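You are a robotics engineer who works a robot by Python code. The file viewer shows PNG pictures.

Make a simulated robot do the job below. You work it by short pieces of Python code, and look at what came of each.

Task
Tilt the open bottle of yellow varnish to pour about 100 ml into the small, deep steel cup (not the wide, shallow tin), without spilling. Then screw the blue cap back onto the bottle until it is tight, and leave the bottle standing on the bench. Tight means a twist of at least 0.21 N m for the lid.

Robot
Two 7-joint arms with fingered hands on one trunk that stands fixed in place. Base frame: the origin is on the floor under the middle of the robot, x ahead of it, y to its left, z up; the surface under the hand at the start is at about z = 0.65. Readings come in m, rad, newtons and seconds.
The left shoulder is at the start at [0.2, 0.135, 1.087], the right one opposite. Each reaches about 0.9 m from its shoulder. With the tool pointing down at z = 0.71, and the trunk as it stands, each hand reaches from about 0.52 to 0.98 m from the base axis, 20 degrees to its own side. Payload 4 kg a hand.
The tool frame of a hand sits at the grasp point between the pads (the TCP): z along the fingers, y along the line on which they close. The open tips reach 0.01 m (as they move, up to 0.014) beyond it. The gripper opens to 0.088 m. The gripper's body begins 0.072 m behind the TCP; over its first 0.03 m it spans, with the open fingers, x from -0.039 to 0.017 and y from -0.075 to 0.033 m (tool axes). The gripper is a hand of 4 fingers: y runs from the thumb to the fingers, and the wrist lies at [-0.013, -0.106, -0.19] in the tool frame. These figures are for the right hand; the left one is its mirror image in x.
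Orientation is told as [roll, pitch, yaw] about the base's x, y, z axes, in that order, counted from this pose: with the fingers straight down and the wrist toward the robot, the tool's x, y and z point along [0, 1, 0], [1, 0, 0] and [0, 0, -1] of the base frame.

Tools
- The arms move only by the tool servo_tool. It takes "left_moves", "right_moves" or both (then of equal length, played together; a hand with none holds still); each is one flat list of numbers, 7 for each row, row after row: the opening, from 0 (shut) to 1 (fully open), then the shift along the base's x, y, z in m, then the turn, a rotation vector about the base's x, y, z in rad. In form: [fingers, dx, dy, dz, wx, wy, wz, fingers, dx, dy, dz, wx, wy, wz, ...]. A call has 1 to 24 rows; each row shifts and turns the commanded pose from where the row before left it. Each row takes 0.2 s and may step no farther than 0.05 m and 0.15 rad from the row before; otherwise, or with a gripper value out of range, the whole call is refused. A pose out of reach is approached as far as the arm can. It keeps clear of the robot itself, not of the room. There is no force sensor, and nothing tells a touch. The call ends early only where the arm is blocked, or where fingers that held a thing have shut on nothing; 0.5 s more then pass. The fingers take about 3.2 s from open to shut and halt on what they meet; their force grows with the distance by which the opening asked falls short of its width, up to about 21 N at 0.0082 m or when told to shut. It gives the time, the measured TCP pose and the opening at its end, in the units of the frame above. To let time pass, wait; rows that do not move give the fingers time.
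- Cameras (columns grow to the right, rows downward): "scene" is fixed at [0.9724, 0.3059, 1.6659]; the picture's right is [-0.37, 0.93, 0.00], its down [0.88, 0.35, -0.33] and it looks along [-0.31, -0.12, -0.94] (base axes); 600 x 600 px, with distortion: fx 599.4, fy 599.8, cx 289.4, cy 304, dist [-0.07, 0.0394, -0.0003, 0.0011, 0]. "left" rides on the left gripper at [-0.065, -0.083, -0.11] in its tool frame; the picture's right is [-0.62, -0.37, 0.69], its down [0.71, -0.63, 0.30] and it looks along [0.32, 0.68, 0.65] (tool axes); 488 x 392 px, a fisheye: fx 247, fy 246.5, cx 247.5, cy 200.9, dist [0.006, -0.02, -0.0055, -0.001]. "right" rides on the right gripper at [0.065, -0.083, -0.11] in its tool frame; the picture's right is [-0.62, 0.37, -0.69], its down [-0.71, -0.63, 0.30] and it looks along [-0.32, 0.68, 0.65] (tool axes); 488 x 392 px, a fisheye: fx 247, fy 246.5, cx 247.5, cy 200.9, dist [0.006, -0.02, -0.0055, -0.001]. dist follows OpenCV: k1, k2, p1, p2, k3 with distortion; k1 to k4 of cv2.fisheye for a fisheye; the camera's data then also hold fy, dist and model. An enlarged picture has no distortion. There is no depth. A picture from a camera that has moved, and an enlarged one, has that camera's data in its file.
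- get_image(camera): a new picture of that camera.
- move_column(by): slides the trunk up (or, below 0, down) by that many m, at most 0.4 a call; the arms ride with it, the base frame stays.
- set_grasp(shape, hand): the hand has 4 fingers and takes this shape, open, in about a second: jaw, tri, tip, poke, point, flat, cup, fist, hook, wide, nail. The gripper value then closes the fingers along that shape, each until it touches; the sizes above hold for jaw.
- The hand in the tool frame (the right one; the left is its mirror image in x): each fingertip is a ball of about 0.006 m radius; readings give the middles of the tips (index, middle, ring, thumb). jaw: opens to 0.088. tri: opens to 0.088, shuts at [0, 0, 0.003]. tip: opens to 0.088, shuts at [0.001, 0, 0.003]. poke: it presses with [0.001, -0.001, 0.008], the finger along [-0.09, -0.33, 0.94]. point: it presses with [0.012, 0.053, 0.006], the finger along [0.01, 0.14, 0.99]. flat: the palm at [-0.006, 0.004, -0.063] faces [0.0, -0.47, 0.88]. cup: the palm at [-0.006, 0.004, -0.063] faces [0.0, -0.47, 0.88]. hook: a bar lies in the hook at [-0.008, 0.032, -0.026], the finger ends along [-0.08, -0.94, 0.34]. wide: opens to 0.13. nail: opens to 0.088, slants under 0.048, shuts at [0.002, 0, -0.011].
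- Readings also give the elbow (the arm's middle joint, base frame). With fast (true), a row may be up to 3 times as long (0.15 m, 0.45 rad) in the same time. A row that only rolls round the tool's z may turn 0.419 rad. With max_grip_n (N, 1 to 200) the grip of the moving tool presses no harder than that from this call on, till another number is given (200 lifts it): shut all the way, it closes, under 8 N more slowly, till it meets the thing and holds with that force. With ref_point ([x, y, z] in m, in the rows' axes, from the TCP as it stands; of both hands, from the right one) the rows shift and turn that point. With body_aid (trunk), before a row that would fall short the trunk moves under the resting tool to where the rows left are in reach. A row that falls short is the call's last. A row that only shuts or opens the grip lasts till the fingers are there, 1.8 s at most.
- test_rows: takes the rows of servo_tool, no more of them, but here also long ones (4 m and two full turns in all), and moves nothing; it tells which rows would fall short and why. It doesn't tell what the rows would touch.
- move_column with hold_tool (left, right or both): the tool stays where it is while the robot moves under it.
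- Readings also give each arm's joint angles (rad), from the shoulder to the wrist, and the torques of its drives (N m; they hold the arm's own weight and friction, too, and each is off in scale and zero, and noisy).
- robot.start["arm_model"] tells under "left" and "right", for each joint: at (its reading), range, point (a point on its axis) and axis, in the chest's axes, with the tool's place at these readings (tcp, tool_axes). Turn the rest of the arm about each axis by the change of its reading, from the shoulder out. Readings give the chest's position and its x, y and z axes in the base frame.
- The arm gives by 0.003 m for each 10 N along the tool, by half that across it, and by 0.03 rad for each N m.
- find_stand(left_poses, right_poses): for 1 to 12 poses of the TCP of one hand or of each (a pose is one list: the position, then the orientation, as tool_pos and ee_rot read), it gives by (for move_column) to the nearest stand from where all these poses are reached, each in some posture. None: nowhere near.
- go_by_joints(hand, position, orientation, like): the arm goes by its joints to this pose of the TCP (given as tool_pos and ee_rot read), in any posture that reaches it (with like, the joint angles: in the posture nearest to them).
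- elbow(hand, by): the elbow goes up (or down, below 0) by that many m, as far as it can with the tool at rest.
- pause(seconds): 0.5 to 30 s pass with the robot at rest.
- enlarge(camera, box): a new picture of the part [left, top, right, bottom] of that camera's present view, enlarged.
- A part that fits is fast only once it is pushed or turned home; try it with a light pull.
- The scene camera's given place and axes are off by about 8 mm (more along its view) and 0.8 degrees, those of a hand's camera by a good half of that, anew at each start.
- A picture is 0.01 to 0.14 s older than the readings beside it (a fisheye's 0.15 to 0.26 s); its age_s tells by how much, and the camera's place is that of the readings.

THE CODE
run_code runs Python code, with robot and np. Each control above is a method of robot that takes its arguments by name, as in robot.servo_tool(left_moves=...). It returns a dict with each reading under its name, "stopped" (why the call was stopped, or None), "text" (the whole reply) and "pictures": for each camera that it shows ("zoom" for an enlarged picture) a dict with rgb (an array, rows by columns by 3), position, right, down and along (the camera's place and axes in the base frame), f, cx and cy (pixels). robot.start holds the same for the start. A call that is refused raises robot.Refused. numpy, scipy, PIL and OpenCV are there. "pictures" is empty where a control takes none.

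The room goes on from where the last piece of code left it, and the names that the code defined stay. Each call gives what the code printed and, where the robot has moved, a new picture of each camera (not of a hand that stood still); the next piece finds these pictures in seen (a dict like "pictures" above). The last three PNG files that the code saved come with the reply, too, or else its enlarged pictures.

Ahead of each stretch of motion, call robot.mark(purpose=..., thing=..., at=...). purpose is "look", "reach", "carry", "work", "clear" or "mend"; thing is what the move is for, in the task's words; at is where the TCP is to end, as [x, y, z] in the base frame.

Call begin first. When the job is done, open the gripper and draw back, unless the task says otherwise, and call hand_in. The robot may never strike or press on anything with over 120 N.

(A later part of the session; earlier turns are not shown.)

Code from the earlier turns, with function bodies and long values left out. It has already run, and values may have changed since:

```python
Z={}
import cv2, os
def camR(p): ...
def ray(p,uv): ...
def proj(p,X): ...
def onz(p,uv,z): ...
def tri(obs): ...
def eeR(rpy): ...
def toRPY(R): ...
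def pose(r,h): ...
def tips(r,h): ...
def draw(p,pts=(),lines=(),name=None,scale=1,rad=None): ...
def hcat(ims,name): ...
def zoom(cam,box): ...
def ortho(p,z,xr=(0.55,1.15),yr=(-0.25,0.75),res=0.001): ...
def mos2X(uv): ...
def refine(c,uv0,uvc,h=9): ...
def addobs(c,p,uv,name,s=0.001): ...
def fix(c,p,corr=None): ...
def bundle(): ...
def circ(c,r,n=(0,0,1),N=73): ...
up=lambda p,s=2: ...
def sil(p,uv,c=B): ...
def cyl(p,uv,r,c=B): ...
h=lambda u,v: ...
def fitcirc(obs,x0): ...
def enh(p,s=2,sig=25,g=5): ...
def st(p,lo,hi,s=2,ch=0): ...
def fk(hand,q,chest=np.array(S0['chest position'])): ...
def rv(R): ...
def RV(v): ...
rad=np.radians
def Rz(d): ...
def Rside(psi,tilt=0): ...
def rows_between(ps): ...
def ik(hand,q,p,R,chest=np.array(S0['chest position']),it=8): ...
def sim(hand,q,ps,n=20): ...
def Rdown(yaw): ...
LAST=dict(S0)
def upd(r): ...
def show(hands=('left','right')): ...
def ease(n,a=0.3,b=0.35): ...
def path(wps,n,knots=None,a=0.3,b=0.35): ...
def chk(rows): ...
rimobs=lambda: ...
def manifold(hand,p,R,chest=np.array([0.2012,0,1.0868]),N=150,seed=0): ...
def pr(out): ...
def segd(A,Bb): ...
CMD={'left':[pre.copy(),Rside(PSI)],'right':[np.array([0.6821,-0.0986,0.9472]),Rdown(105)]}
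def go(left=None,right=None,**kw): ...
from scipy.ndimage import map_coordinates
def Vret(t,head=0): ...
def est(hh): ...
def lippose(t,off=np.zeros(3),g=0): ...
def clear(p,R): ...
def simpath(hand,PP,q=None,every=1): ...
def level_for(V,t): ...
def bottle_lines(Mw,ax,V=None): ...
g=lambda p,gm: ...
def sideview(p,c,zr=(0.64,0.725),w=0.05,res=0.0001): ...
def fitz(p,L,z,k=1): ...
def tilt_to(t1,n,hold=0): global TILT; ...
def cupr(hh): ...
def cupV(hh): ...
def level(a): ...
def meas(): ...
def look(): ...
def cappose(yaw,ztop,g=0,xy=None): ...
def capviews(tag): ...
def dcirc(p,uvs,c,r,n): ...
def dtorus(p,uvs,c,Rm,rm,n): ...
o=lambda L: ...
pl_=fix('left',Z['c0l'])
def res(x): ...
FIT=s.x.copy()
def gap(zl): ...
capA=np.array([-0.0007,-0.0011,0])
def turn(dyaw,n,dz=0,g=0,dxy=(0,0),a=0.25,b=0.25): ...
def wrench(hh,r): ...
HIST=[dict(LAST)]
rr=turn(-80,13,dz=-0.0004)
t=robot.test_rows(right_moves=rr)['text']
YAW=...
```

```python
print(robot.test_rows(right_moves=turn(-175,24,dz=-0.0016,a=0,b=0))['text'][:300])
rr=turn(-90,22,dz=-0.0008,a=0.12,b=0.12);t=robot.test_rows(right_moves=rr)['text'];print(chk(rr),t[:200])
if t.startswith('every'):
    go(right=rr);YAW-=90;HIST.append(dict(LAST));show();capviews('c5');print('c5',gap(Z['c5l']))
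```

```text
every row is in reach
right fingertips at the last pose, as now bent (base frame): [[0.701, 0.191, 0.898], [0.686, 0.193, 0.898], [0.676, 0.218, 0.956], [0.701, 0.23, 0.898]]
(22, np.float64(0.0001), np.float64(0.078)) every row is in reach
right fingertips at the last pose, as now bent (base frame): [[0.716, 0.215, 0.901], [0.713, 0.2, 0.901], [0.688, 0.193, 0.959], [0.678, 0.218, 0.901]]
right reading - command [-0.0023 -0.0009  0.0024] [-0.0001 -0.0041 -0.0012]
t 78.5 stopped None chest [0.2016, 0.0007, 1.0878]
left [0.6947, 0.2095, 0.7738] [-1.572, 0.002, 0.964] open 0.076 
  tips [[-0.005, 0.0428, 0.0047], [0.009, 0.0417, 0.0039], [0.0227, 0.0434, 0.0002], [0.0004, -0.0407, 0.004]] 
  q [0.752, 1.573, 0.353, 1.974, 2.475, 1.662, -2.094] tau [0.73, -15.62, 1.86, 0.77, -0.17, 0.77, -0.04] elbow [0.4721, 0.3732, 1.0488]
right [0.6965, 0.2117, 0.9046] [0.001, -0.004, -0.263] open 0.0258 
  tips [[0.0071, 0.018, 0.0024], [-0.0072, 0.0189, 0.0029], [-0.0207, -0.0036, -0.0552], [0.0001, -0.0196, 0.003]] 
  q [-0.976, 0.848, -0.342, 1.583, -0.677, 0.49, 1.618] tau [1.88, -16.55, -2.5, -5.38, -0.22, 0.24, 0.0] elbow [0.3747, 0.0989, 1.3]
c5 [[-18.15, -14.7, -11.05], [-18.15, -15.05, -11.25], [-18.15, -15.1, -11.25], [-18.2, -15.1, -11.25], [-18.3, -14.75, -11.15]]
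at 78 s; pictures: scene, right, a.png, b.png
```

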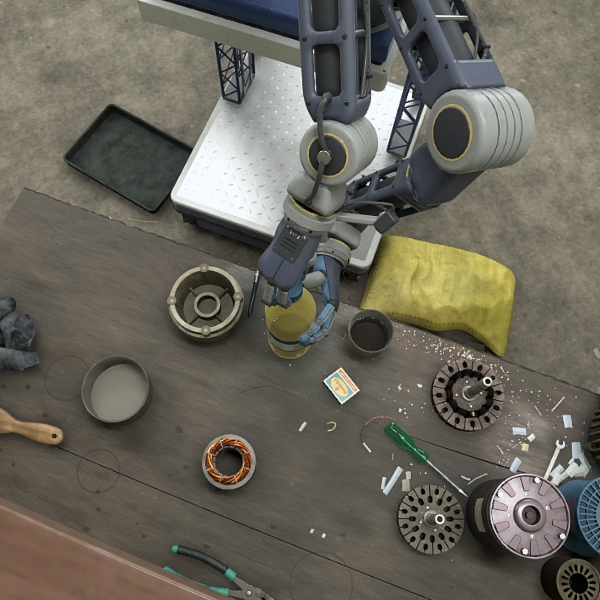

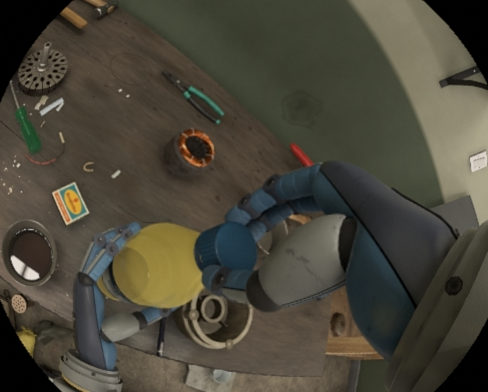

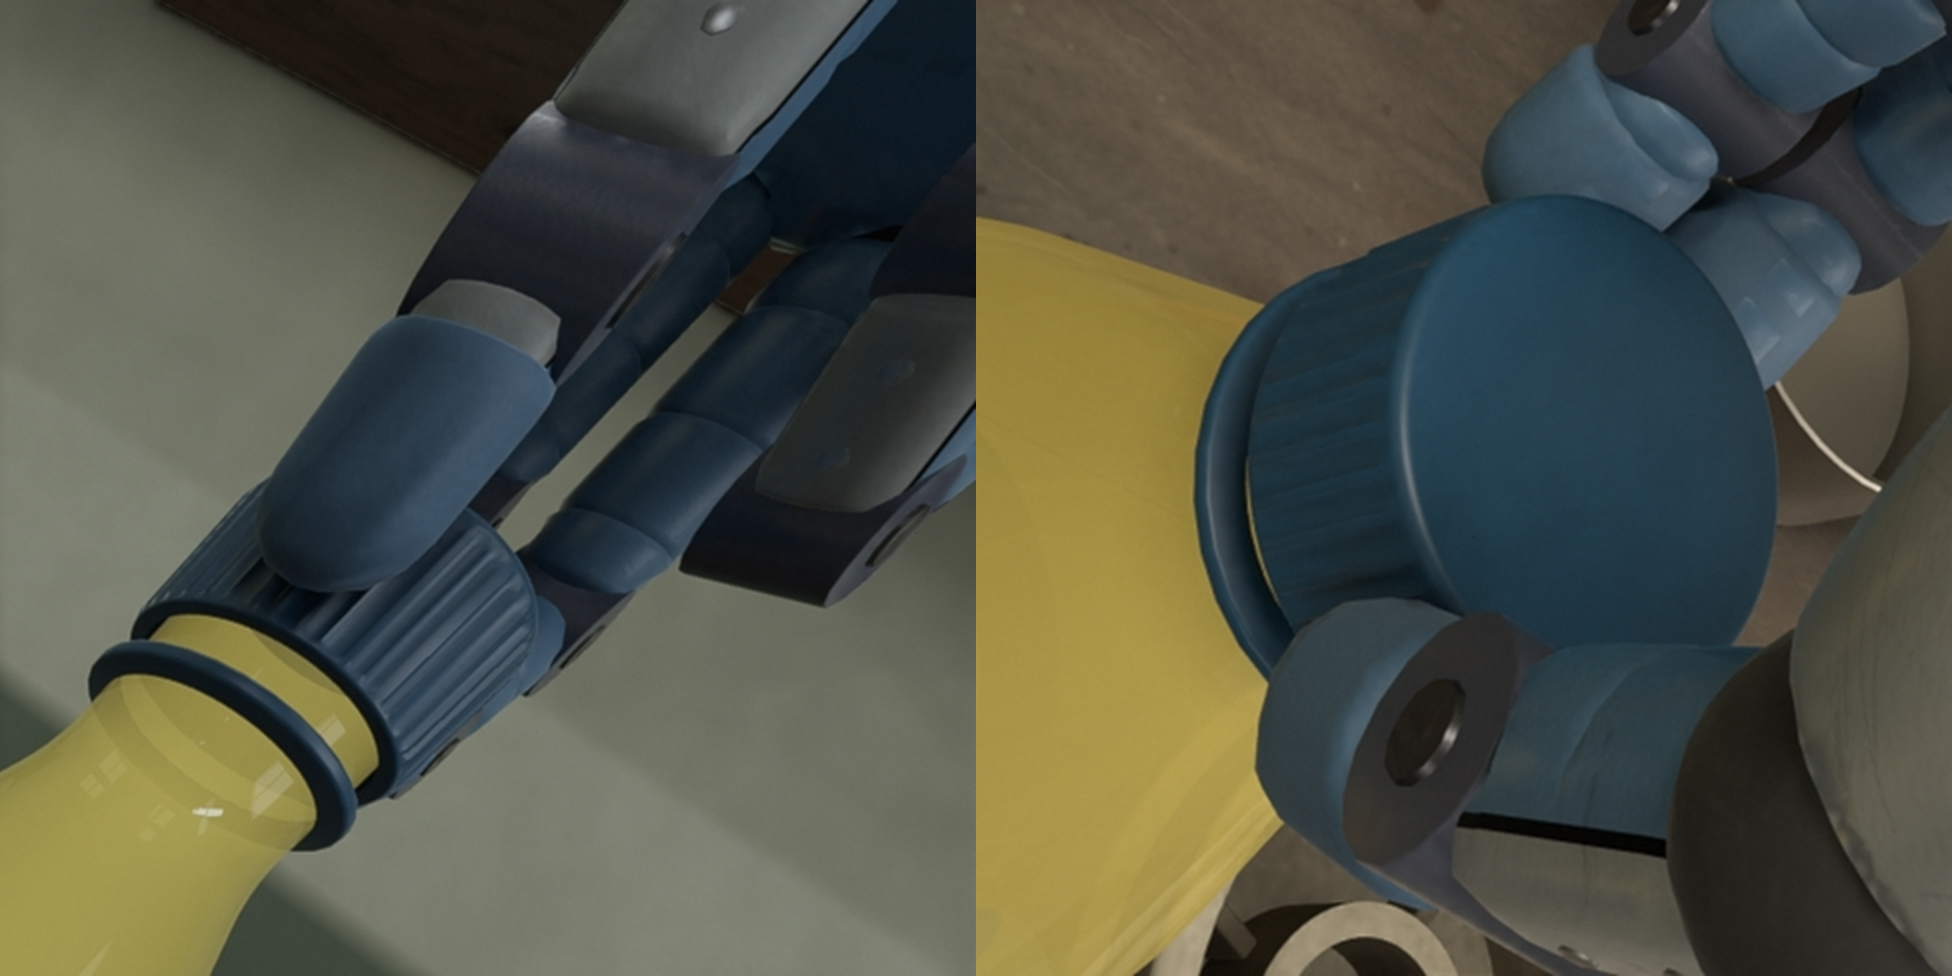

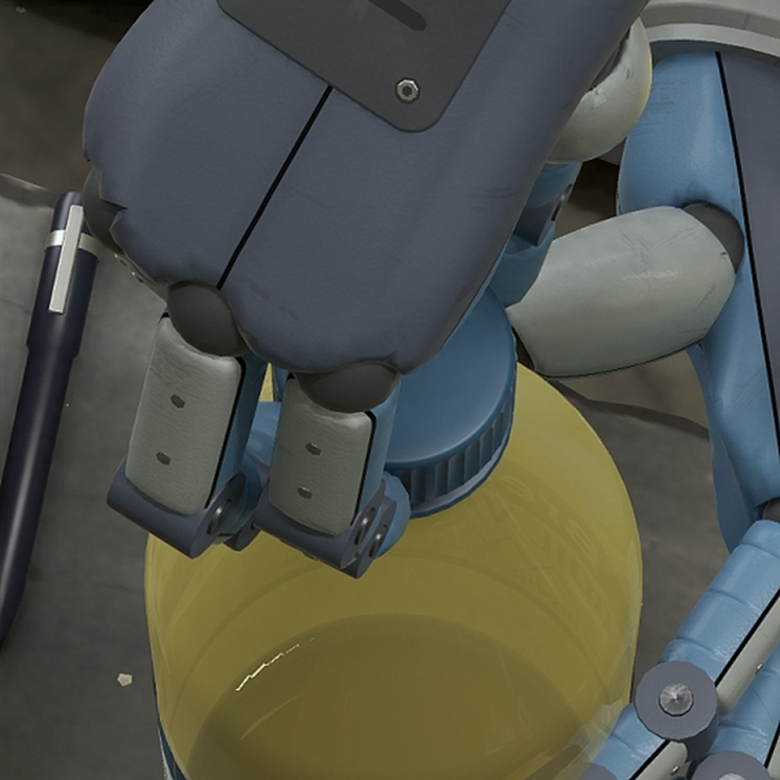

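```python
for d in(-85,-100,-110):print(d,robot.test_rows(right_moves=turn(d,18,dz=-0.0009,dxy=(0,0.0006)))['text'][:160])
rr=turn(-85,15,dz=-0.0009,dxy=(0,0.0006),a=0.15,b=0.3);t=robot.test_rows(right_moves=rr)['text'];print(chk(rr))
if t.startswith('every'):
    go(right=rr);YAW-=85;HIST.append(dict(LAST));show();capviews('c6');print('c6',gap(Z['c6l']))
    Z['c6b']=zoom('left',[125,245,275,392])
```

```text
-85 every row is in reach
right fingertips at the last pose, as now bent (base frame): [[0.701, 0.191, 0.9], [0.686, 0.193, 0.9], [0.676, 0.218, 0.958], [0.7, 0.23,
-100 every row is in reach
right fingertips at the last pose, as now bent (base frame): [[0.695, 0.191, 0.9], [0.681, 0.196, 0.9], [0.679, 0.223, 0.958], [0.704, 0.2
-110 right hand would fall short: row 15, 16 (row 15: joint 6 at its end (1 is at the shoulder); short by 0.001 m and 0.087 rad; no clear posture reaches the last po
(15, np.float64(0.0001), np.float64(0.1179))
right reading - command [-0.0004  0.0001  0.0026] [-0.0042  0.0048 -0.0017]
t 81.8 stopped None chest [0.2017, 0.0007, 1.0872]
left [0.6946, 0.2097, 0.7738] [-1.571, 0.001, 0.961] open 0.0763 
  tips [[-0.005, 0.0428, 0.0047], [0.009, 0.0417, 0.0039], [0.0227, 0.0434, 0.0002], [0.0004, -0.0407, 0.004]] 
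  q [0.754, 1.571, 0.351, 1.976, 2.473, 1.662, -2.093] tau [-0.11, -16.0, 2.36, 0.32, -0.06, 0.59, 0.01] elbow [0.4721, 0.3732, 1.0488]
right [0.6976, 0.2117, 0.9039] [-0.004, -0.005, -1.747] open 0.0263 
  tips [[0.0073, 0.0177, 0.0027], [-0.0072, 0.0189, 0.0029], [-0.0207, -0.0036, -0.0552], [-0.0022, -0.02, 0.0022]] 
  q [-0.819, 1.337, -0.365, 0.51, -0.075, 1.81, 2.384] tau [1.65, -20.03, -1.37, -4.97, -0.2, 0.29, 0.14] elbow [0.4547, 0.1159, 1.1371]
c6 [[-17.9, -14.5, -11.65], [-17.95, -14.85, -11.8], [-17.95, -14.9, -11.9], [-18.0, -14.9, -11.85], [-18.05, -14.55, -11.8]]
at 82 s; pictures: scene, right, a.png, b.png
```

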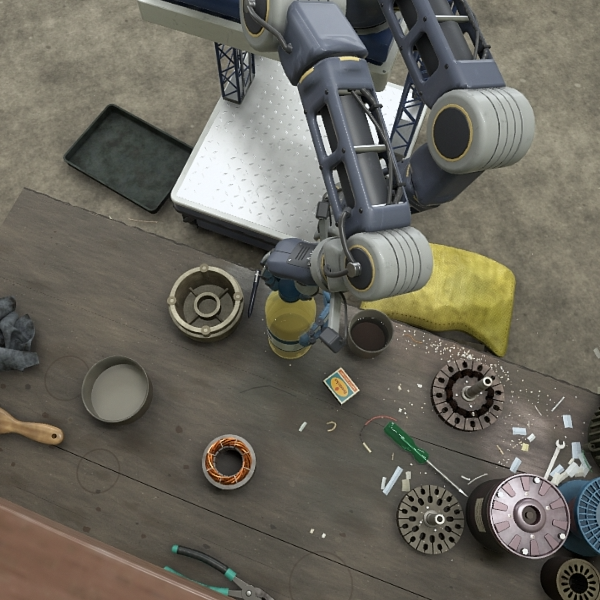

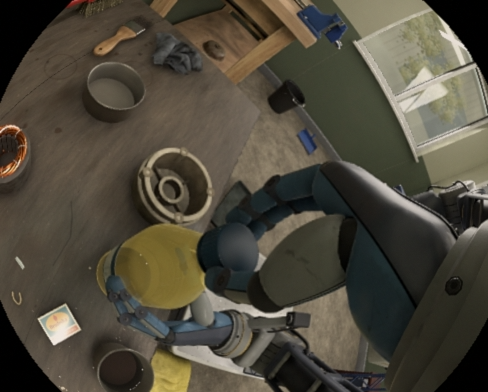

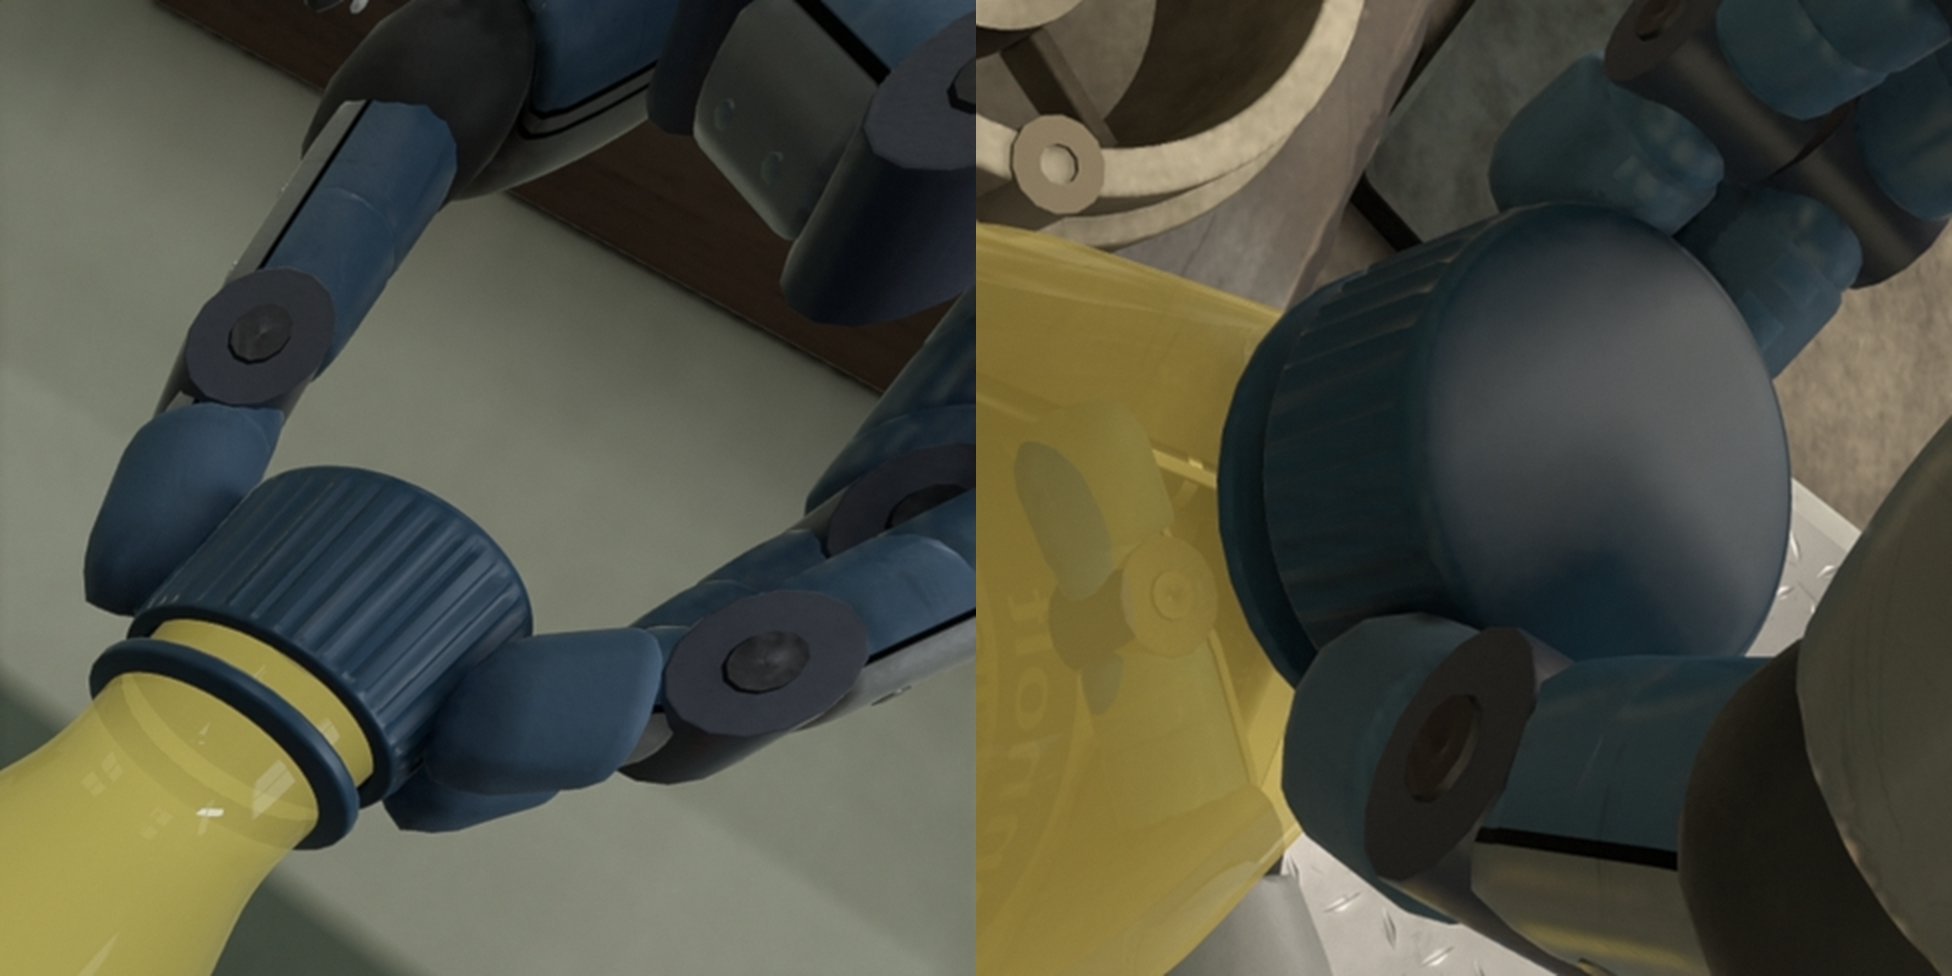

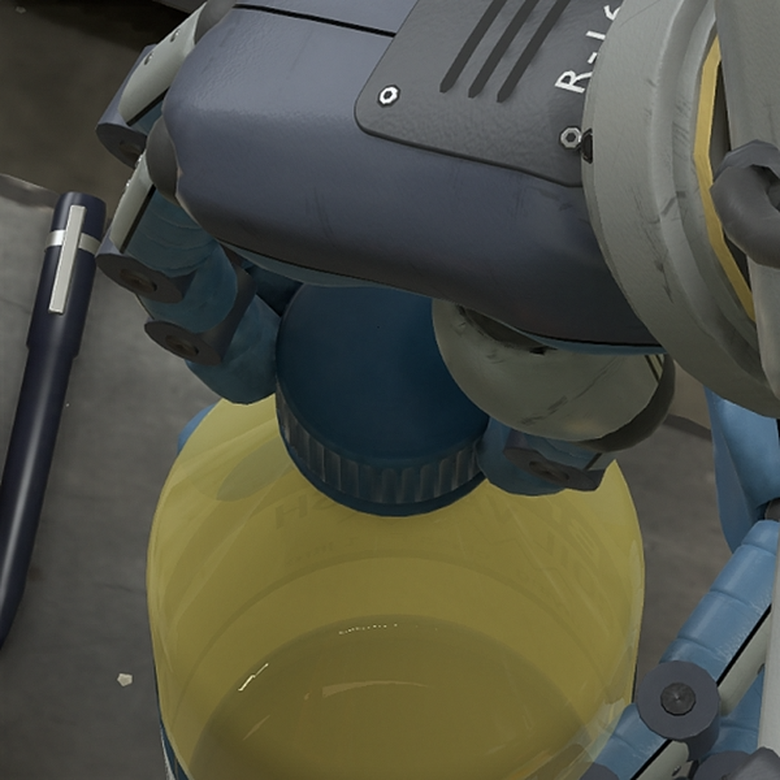

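```python
r=robot.get_image(camera='left');print(r['text'],[k for k in r])
for H in HIST:
    print('R',H['right_joint torques'],'L',H['left_joint torques'],H['left_ee_rot'])
print(wrench('right',LAST).round(3));print(wrench('left',LAST).round(3))
hcat([up(Z['l8b']),up(Z['c6b'])],'a.png')
```

```text
taken ['stopped', 'text', 'taken', 'pictures']
R [1.41, -18.19, 2.84, -1.65, -0.08, 0.06, -0.06] L [0.14, -15.8, 2.52, 1.02, -0.46, 0.45, -0.01] [-1.572, 0.002, 0.966]
R [1.81, -16.32, 4.85, -2.86, -0.03, -0.27, 0.05] L [-0.17, -15.89, 2.86, 0.76, -0.54, 0.58, 0.01] [-1.572, 0.002, 0.964]
R [1.88, -16.55, -2.5, -5.38, -0.22, 0.24, 0.0] L [0.73, -15.62, 1.86, 0.77, -0.17, 0.77, -0.04] [-1.572, 0.002, 0.964]
R [1.65, -20.03, -1.37, -4.97, -0.2, 0.29, 0.14] L [-0.11, -16.0, 2.36, 0.32, -0.06, 0.59, 0.01] [-1.571, 0.001, 0.961]
[[ 0.346 -0.124 -0.21  -0.13  -0.135 -0.17   0.027]
 [-0.496 -0.134  0.237 -0.229  0.149 -0.115 -0.015]
 [ 0.    -0.591 -0.122 -0.227 -0.08   0.071  0.008]
 [ 0.001 -0.73   0.664 -0.626  0.78  -0.621 -0.107]
 [ 0.     0.683  0.711  0.698  0.578  0.665 -0.596]
 [-1.    -0.001  0.233 -0.348 -0.24  -0.415 -0.796]]
[[-0.076 -0.226  0.213 -0.245  0.025 -0.001 -0.001]
 [ 0.493 -0.213 -0.227 -0.254  0.186  0.108  0.013]
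 [ 0.    -0.412  0.283 -0.048 -0.11   0.187  0.03 ]
 [-0.001 -0.685 -0.729 -0.643  0.07   0.031 -0.999]
 [-0.     0.729 -0.685  0.685  0.5   -0.866 -0.037]
 [ 1.    -0.001 -0.001 -0.344  0.863  0.499 -0.003]]
at 82 s; pictures: a.png
```

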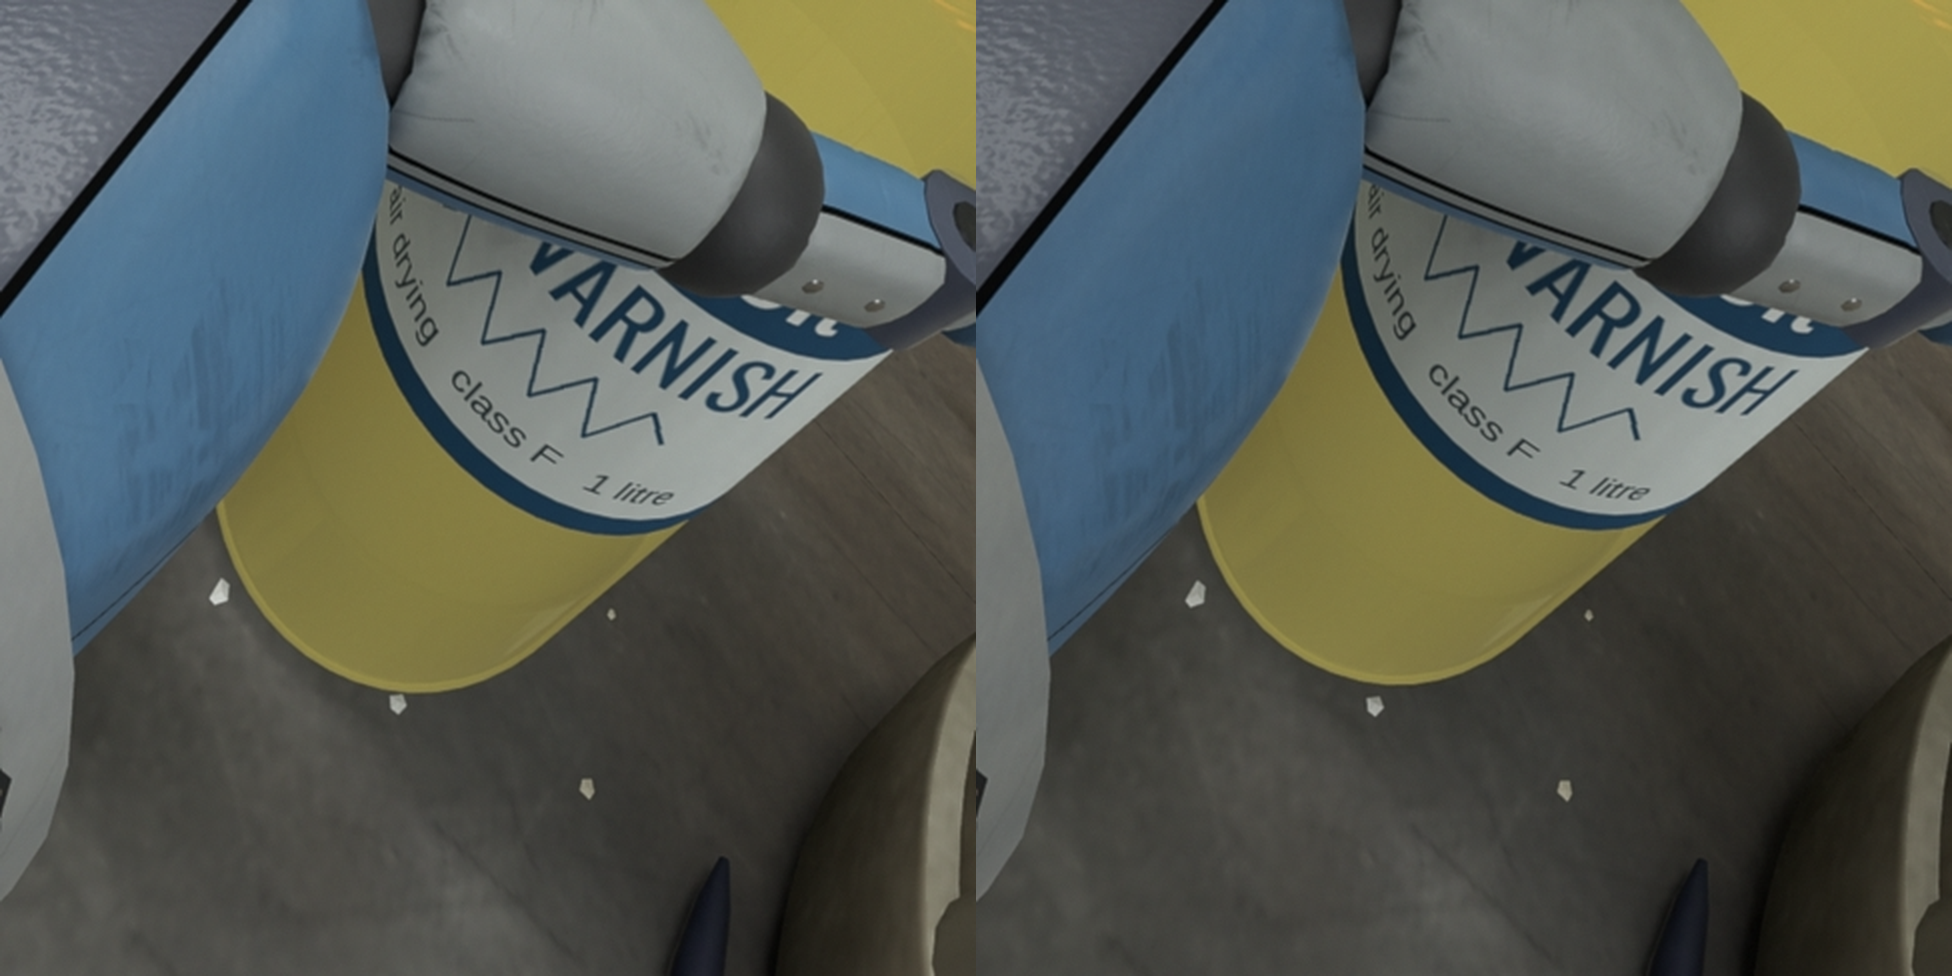

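```python
rr=[0,0,0,0,0,0,0]+turn(-12,5,dz=0.0);t=robot.test_rows(right_moves=rr)['text'];print(chk(rr),t[:100])
if t.startswith('every'):
    go(right=rr,max_grip_n=200);YAW-=12;HIST.append(dict(LAST));show();capviews('c7');print('c7',gap(Z['c7l']))
    Z['c7b']=zoom('left',[125,245,275,392])
```

```text
(6, np.float64(0.0001), np.float64(0.0502)) every row is in reach
right fingertips at the last pose, as now bent (base frame): [[0.695, 0.191, 0
right reading - command [-0.0026 -0.002   0.0023] [ 0.0032 -0.0055  0.0228]
t 84.2 stopped None chest [0.2018, 0.0007, 1.0872]
left [0.6942, 0.2095, 0.7739] [-1.572, 0.0, 0.957] open 0.0762 
  tips [[-0.0059, 0.0431, 0.0039], [0.009, 0.0417, 0.0039], [0.0227, 0.0434, 0.0002], [0.0004, -0.0407, 0.004]] 
  q [0.754, 1.571, 0.349, 1.976, 2.468, 1.662, -2.093] tau [0.52, -16.54, 2.35, -0.44, 0.42, 0.69, -0.02] elbow [0.4721, 0.3732, 1.0488]
right [0.6952, 0.2095, 0.9036] [0.004, 0.005, -1.932] open 0.0226 
  tips [[0.0073, 0.0177, 0.0027], [-0.0079, 0.0192, 0.0035], [-0.0207, -0.0036, -0.0552], [-0.0011, -0.0198, 0.0023]] 
  q [-0.75, 1.445, -0.321, 0.255, -0.028, 1.997, 2.545] tau [1.79, -20.85, -0.96, -4.83, -0.15, 0.78, 0.16] elbow [0.4718, 0.1036, 1.0985]
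c7 [[-17.9, -14.4, -11.7], [-17.8, -14.65, -11.7], [-17.7, -14.65, -11.65], [-17.65, -14.55, -11.55], [-17.5, -14.1, -11.3]]
at 84 s; pictures: scene, right, a.png, b.png
```

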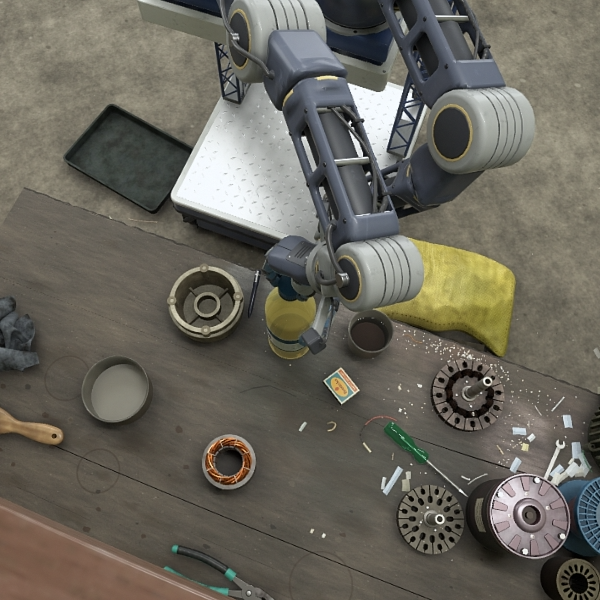

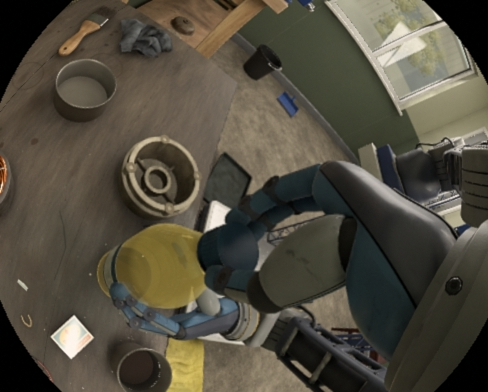

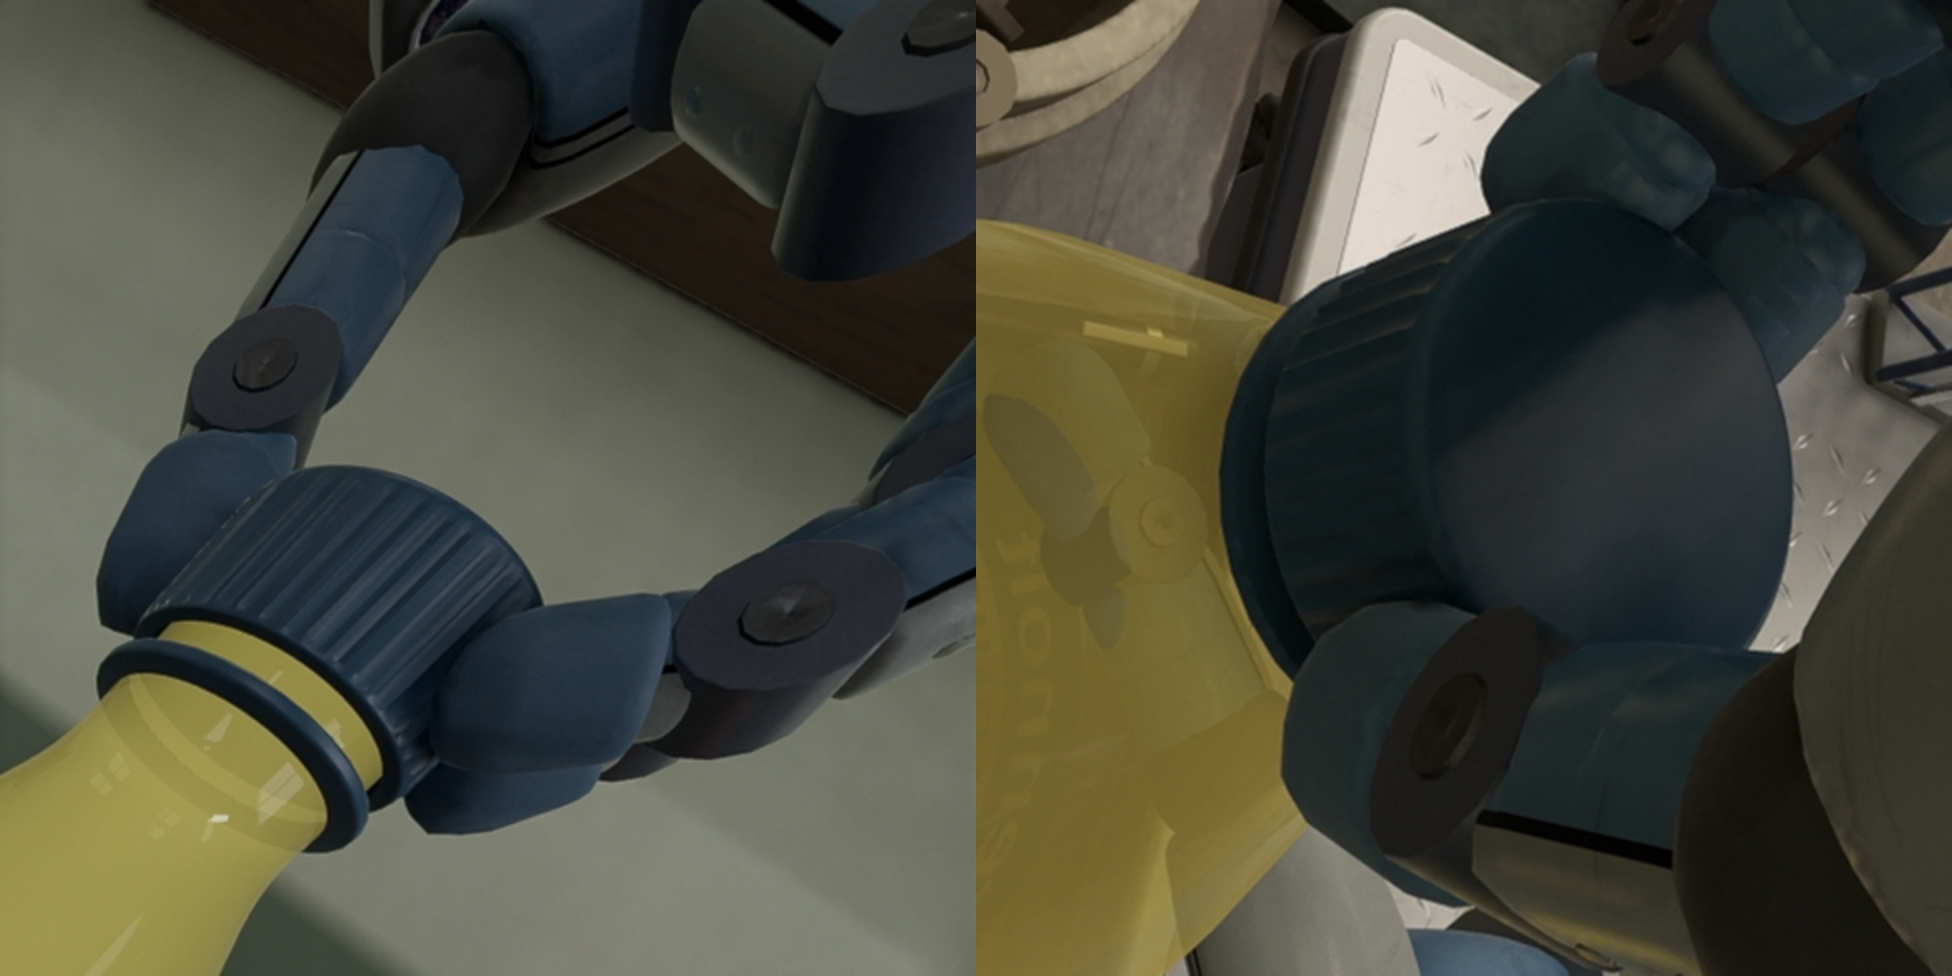

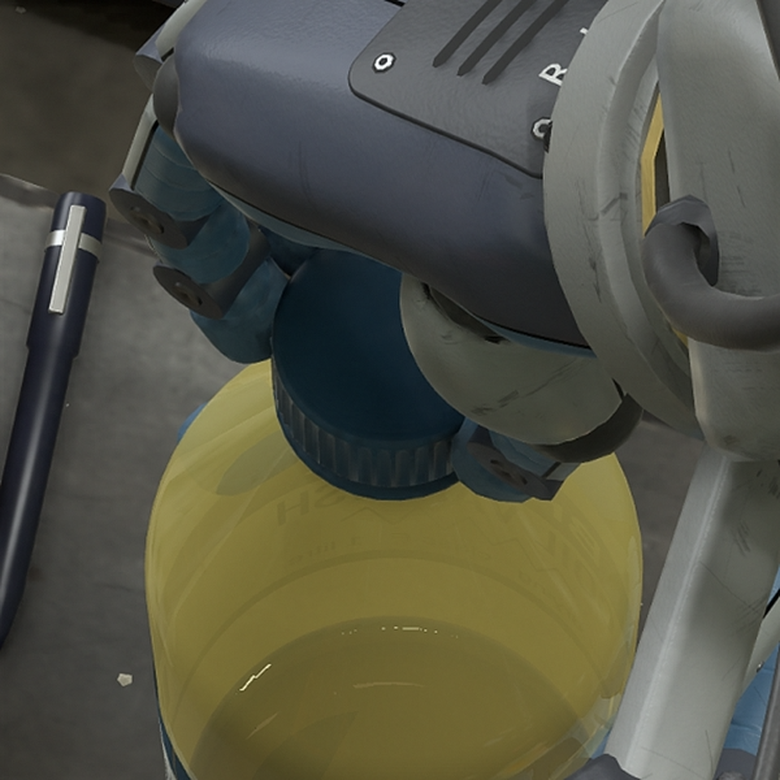

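```python
rr=[0.48,0,0,0,0,0,0]+turn(72,12,dz=0.001,g=0.48,a=0.25,b=0.25);t=robot.test_rows(right_moves=rr)['text'];print(chk(rr),t[:300])
go(right=rr);YAW+=72;HIST.append(dict(LAST));show();capviews('c8');print('c8',gap(Z['c8l']))
```

```text
(13, np.float64(0.0002), np.float64(0.1274)) every row is in reach
right fingertips at the last pose, as now bent (base frame): [[0.714, 0.205, 0.901], [0.705, 0.193, 0.901], [0.679, 0.197, 0.959], [0.679, 0.223, 0.902]]
right reading - command [-0.0037 -0.0006  0.001 ] [0.0014 0.0001 0.0191]
t 87.7 stopped None chest [0.2016, 0.0007, 1.0872]
left [0.6943, 0.2099, 0.7738] [-1.572, 0.002, 0.965] open 0.0762 
  tips [[-0.0053, 0.0423, 0.0038], [0.009, 0.0417, 0.0039], [0.0227, 0.0434, 0.0002], [0.0004, -0.0407, 0.004]] 
  q [0.754, 1.573, 0.353, 1.977, 2.475, 1.663, -2.094] tau [-0.02, -16.33, 2.57, 0.68, -0.27, 0.5, -0.03] elbow [0.4703, 0.3703, 1.0509]
right [0.6951, 0.212, 0.9033] [0.001, 0.001, -0.679] open 0.0429 
  tips [[0.0071, 0.0263, 0.0023], [-0.0065, 0.0269, 0.0029], [-0.0211, -0.0057, -0.046], [0.0, -0.0275, 0.002]] 
  q [-0.991, 0.937, -0.346, 1.391, -0.504, 0.836, 1.813] tau [0.82, -18.17, -2.71, -5.4, -0.32, 0.17, 0.01] elbow [0.3816, 0.117, 1.2688]
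c8 [[-17.8, -14.45, -11.6], [-17.95, -14.9, -11.9], [-18.0, -15.0, -12.1], [-18.1, -15.0, -12.15], [-18.4, -14.8, -12.25]]
at 88 s; pictures: scene, right, a.png, b.png
```

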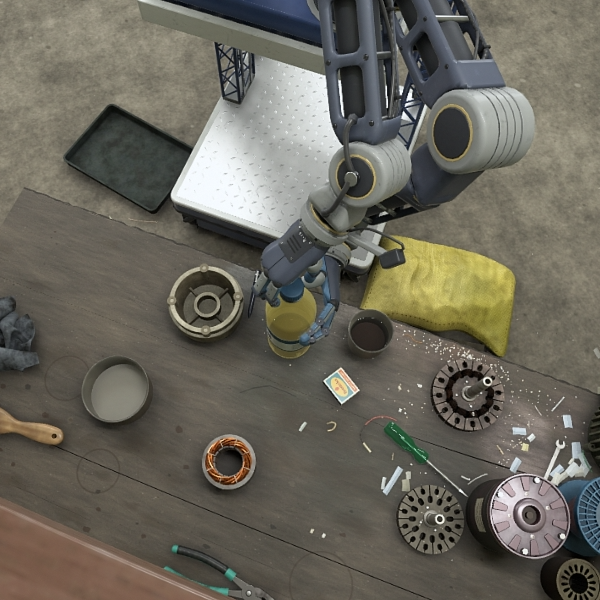

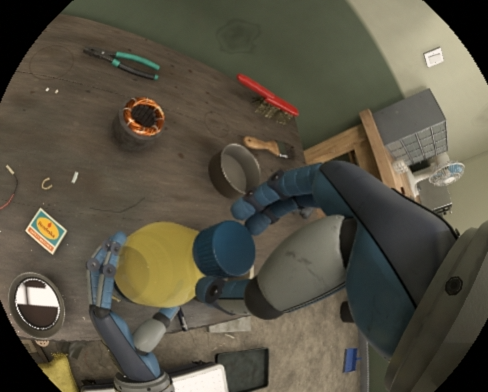

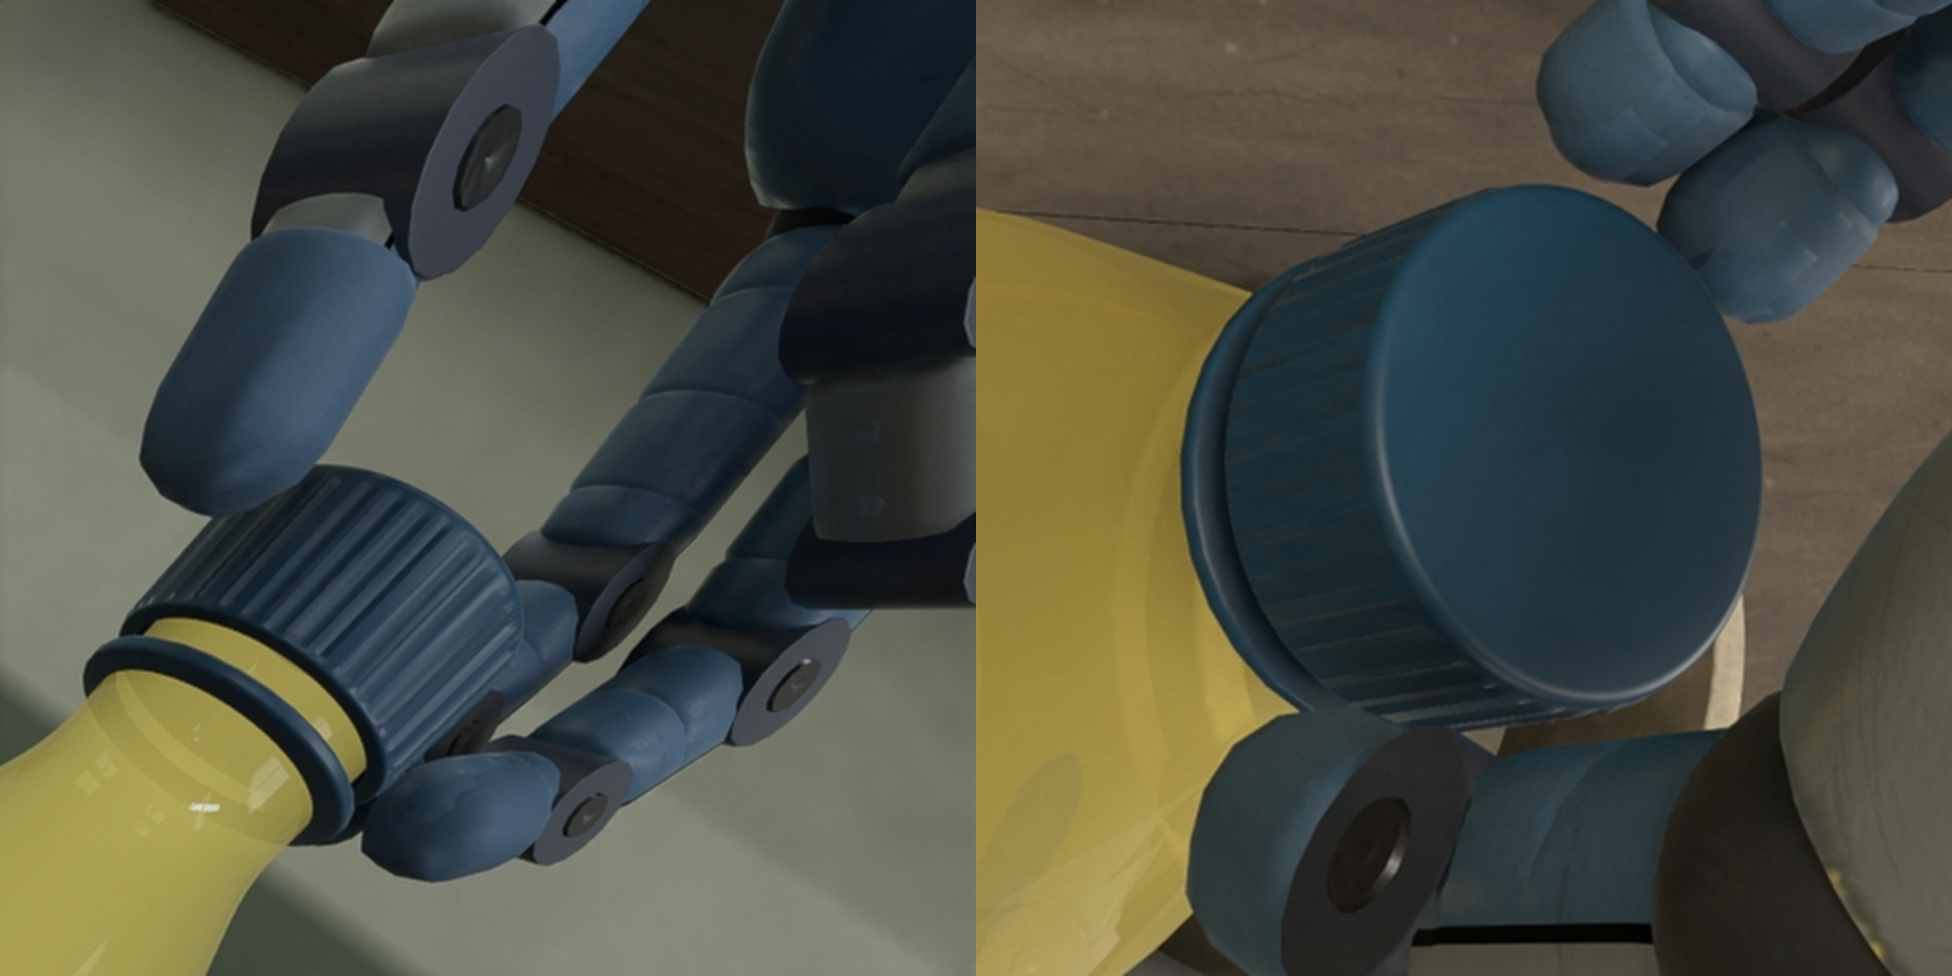

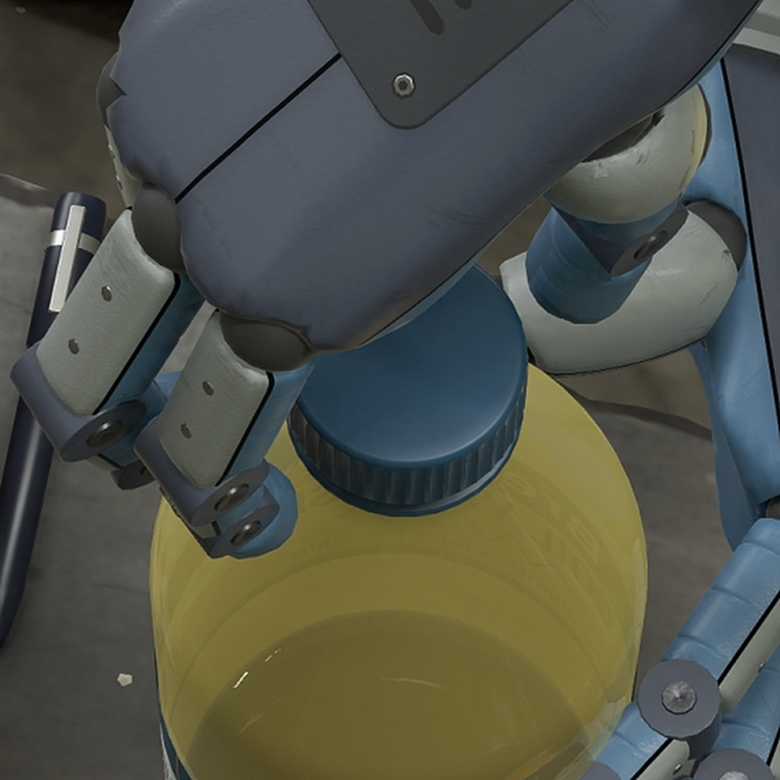

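```python
rr=[0.42,0.0005,0.0017,-0.0005,0,0,0, 0,0,0,0,0,0,0]+turn(-25,7,dz=-0.0002)
go(right=rr);YAW-=25;HIST.append(dict(LAST));show();capviews('c9');print('c9',gap(Z['c9l']))
Z['c9b']=zoom('left',[125,245,275,392]);hcat([up(Z['c6b'],1),up(Z['c7b'],1),up(Z['c9b'],1)],'c.png')
```

```text
right reading - command [-0.0035 -0.0013  0.0002] [0.     0.     0.0295]
t 91.4 stopped None chest [0.2017, 0.0007, 1.0872]
left [0.6943, 0.2096, 0.7741] [-1.573, -0.001, 0.954] open 0.0762 
  tips [[-0.0053, 0.0423, 0.0038], [0.009, 0.0417, 0.0039], [0.0227, 0.0434, 0.0002], [0.0004, -0.0407, 0.004]] 
  q [0.754, 1.569, 0.347, 1.974, 2.464, 1.66, -2.089] tau [0.19, -15.51, 2.01, 0.15, 0.27, 0.49, -0.03] elbow [0.4727, 0.3712, 1.0503]
right [0.6956, 0.2125, 0.9018] [0.0, 0.0, -1.105] open 0.0229 
  tips [[0.0088, 0.0167, 0.003], [-0.0073, 0.0197, 0.0029], [-0.0217, -0.0035, -0.055], [-0.002, -0.0192, 0.0016]] 
  q [-0.965, 1.063, -0.363, 1.119, -0.323, 1.204, 2.005] tau [1.5, -21.03, -3.08, -5.36, -0.37, 0.63, 0.24] elbow [0.4006, 0.1319, 1.2301]
c9 [[-18.05, -14.55, -11.9], [-17.95, -14.75, -11.9], [-17.85, -14.75, -11.85], [-17.75, -14.65, -11.75], [-17.6, -14.15, -11.4]]
at 91 s; pictures: scene, right, a.png, b.png, c.png
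```

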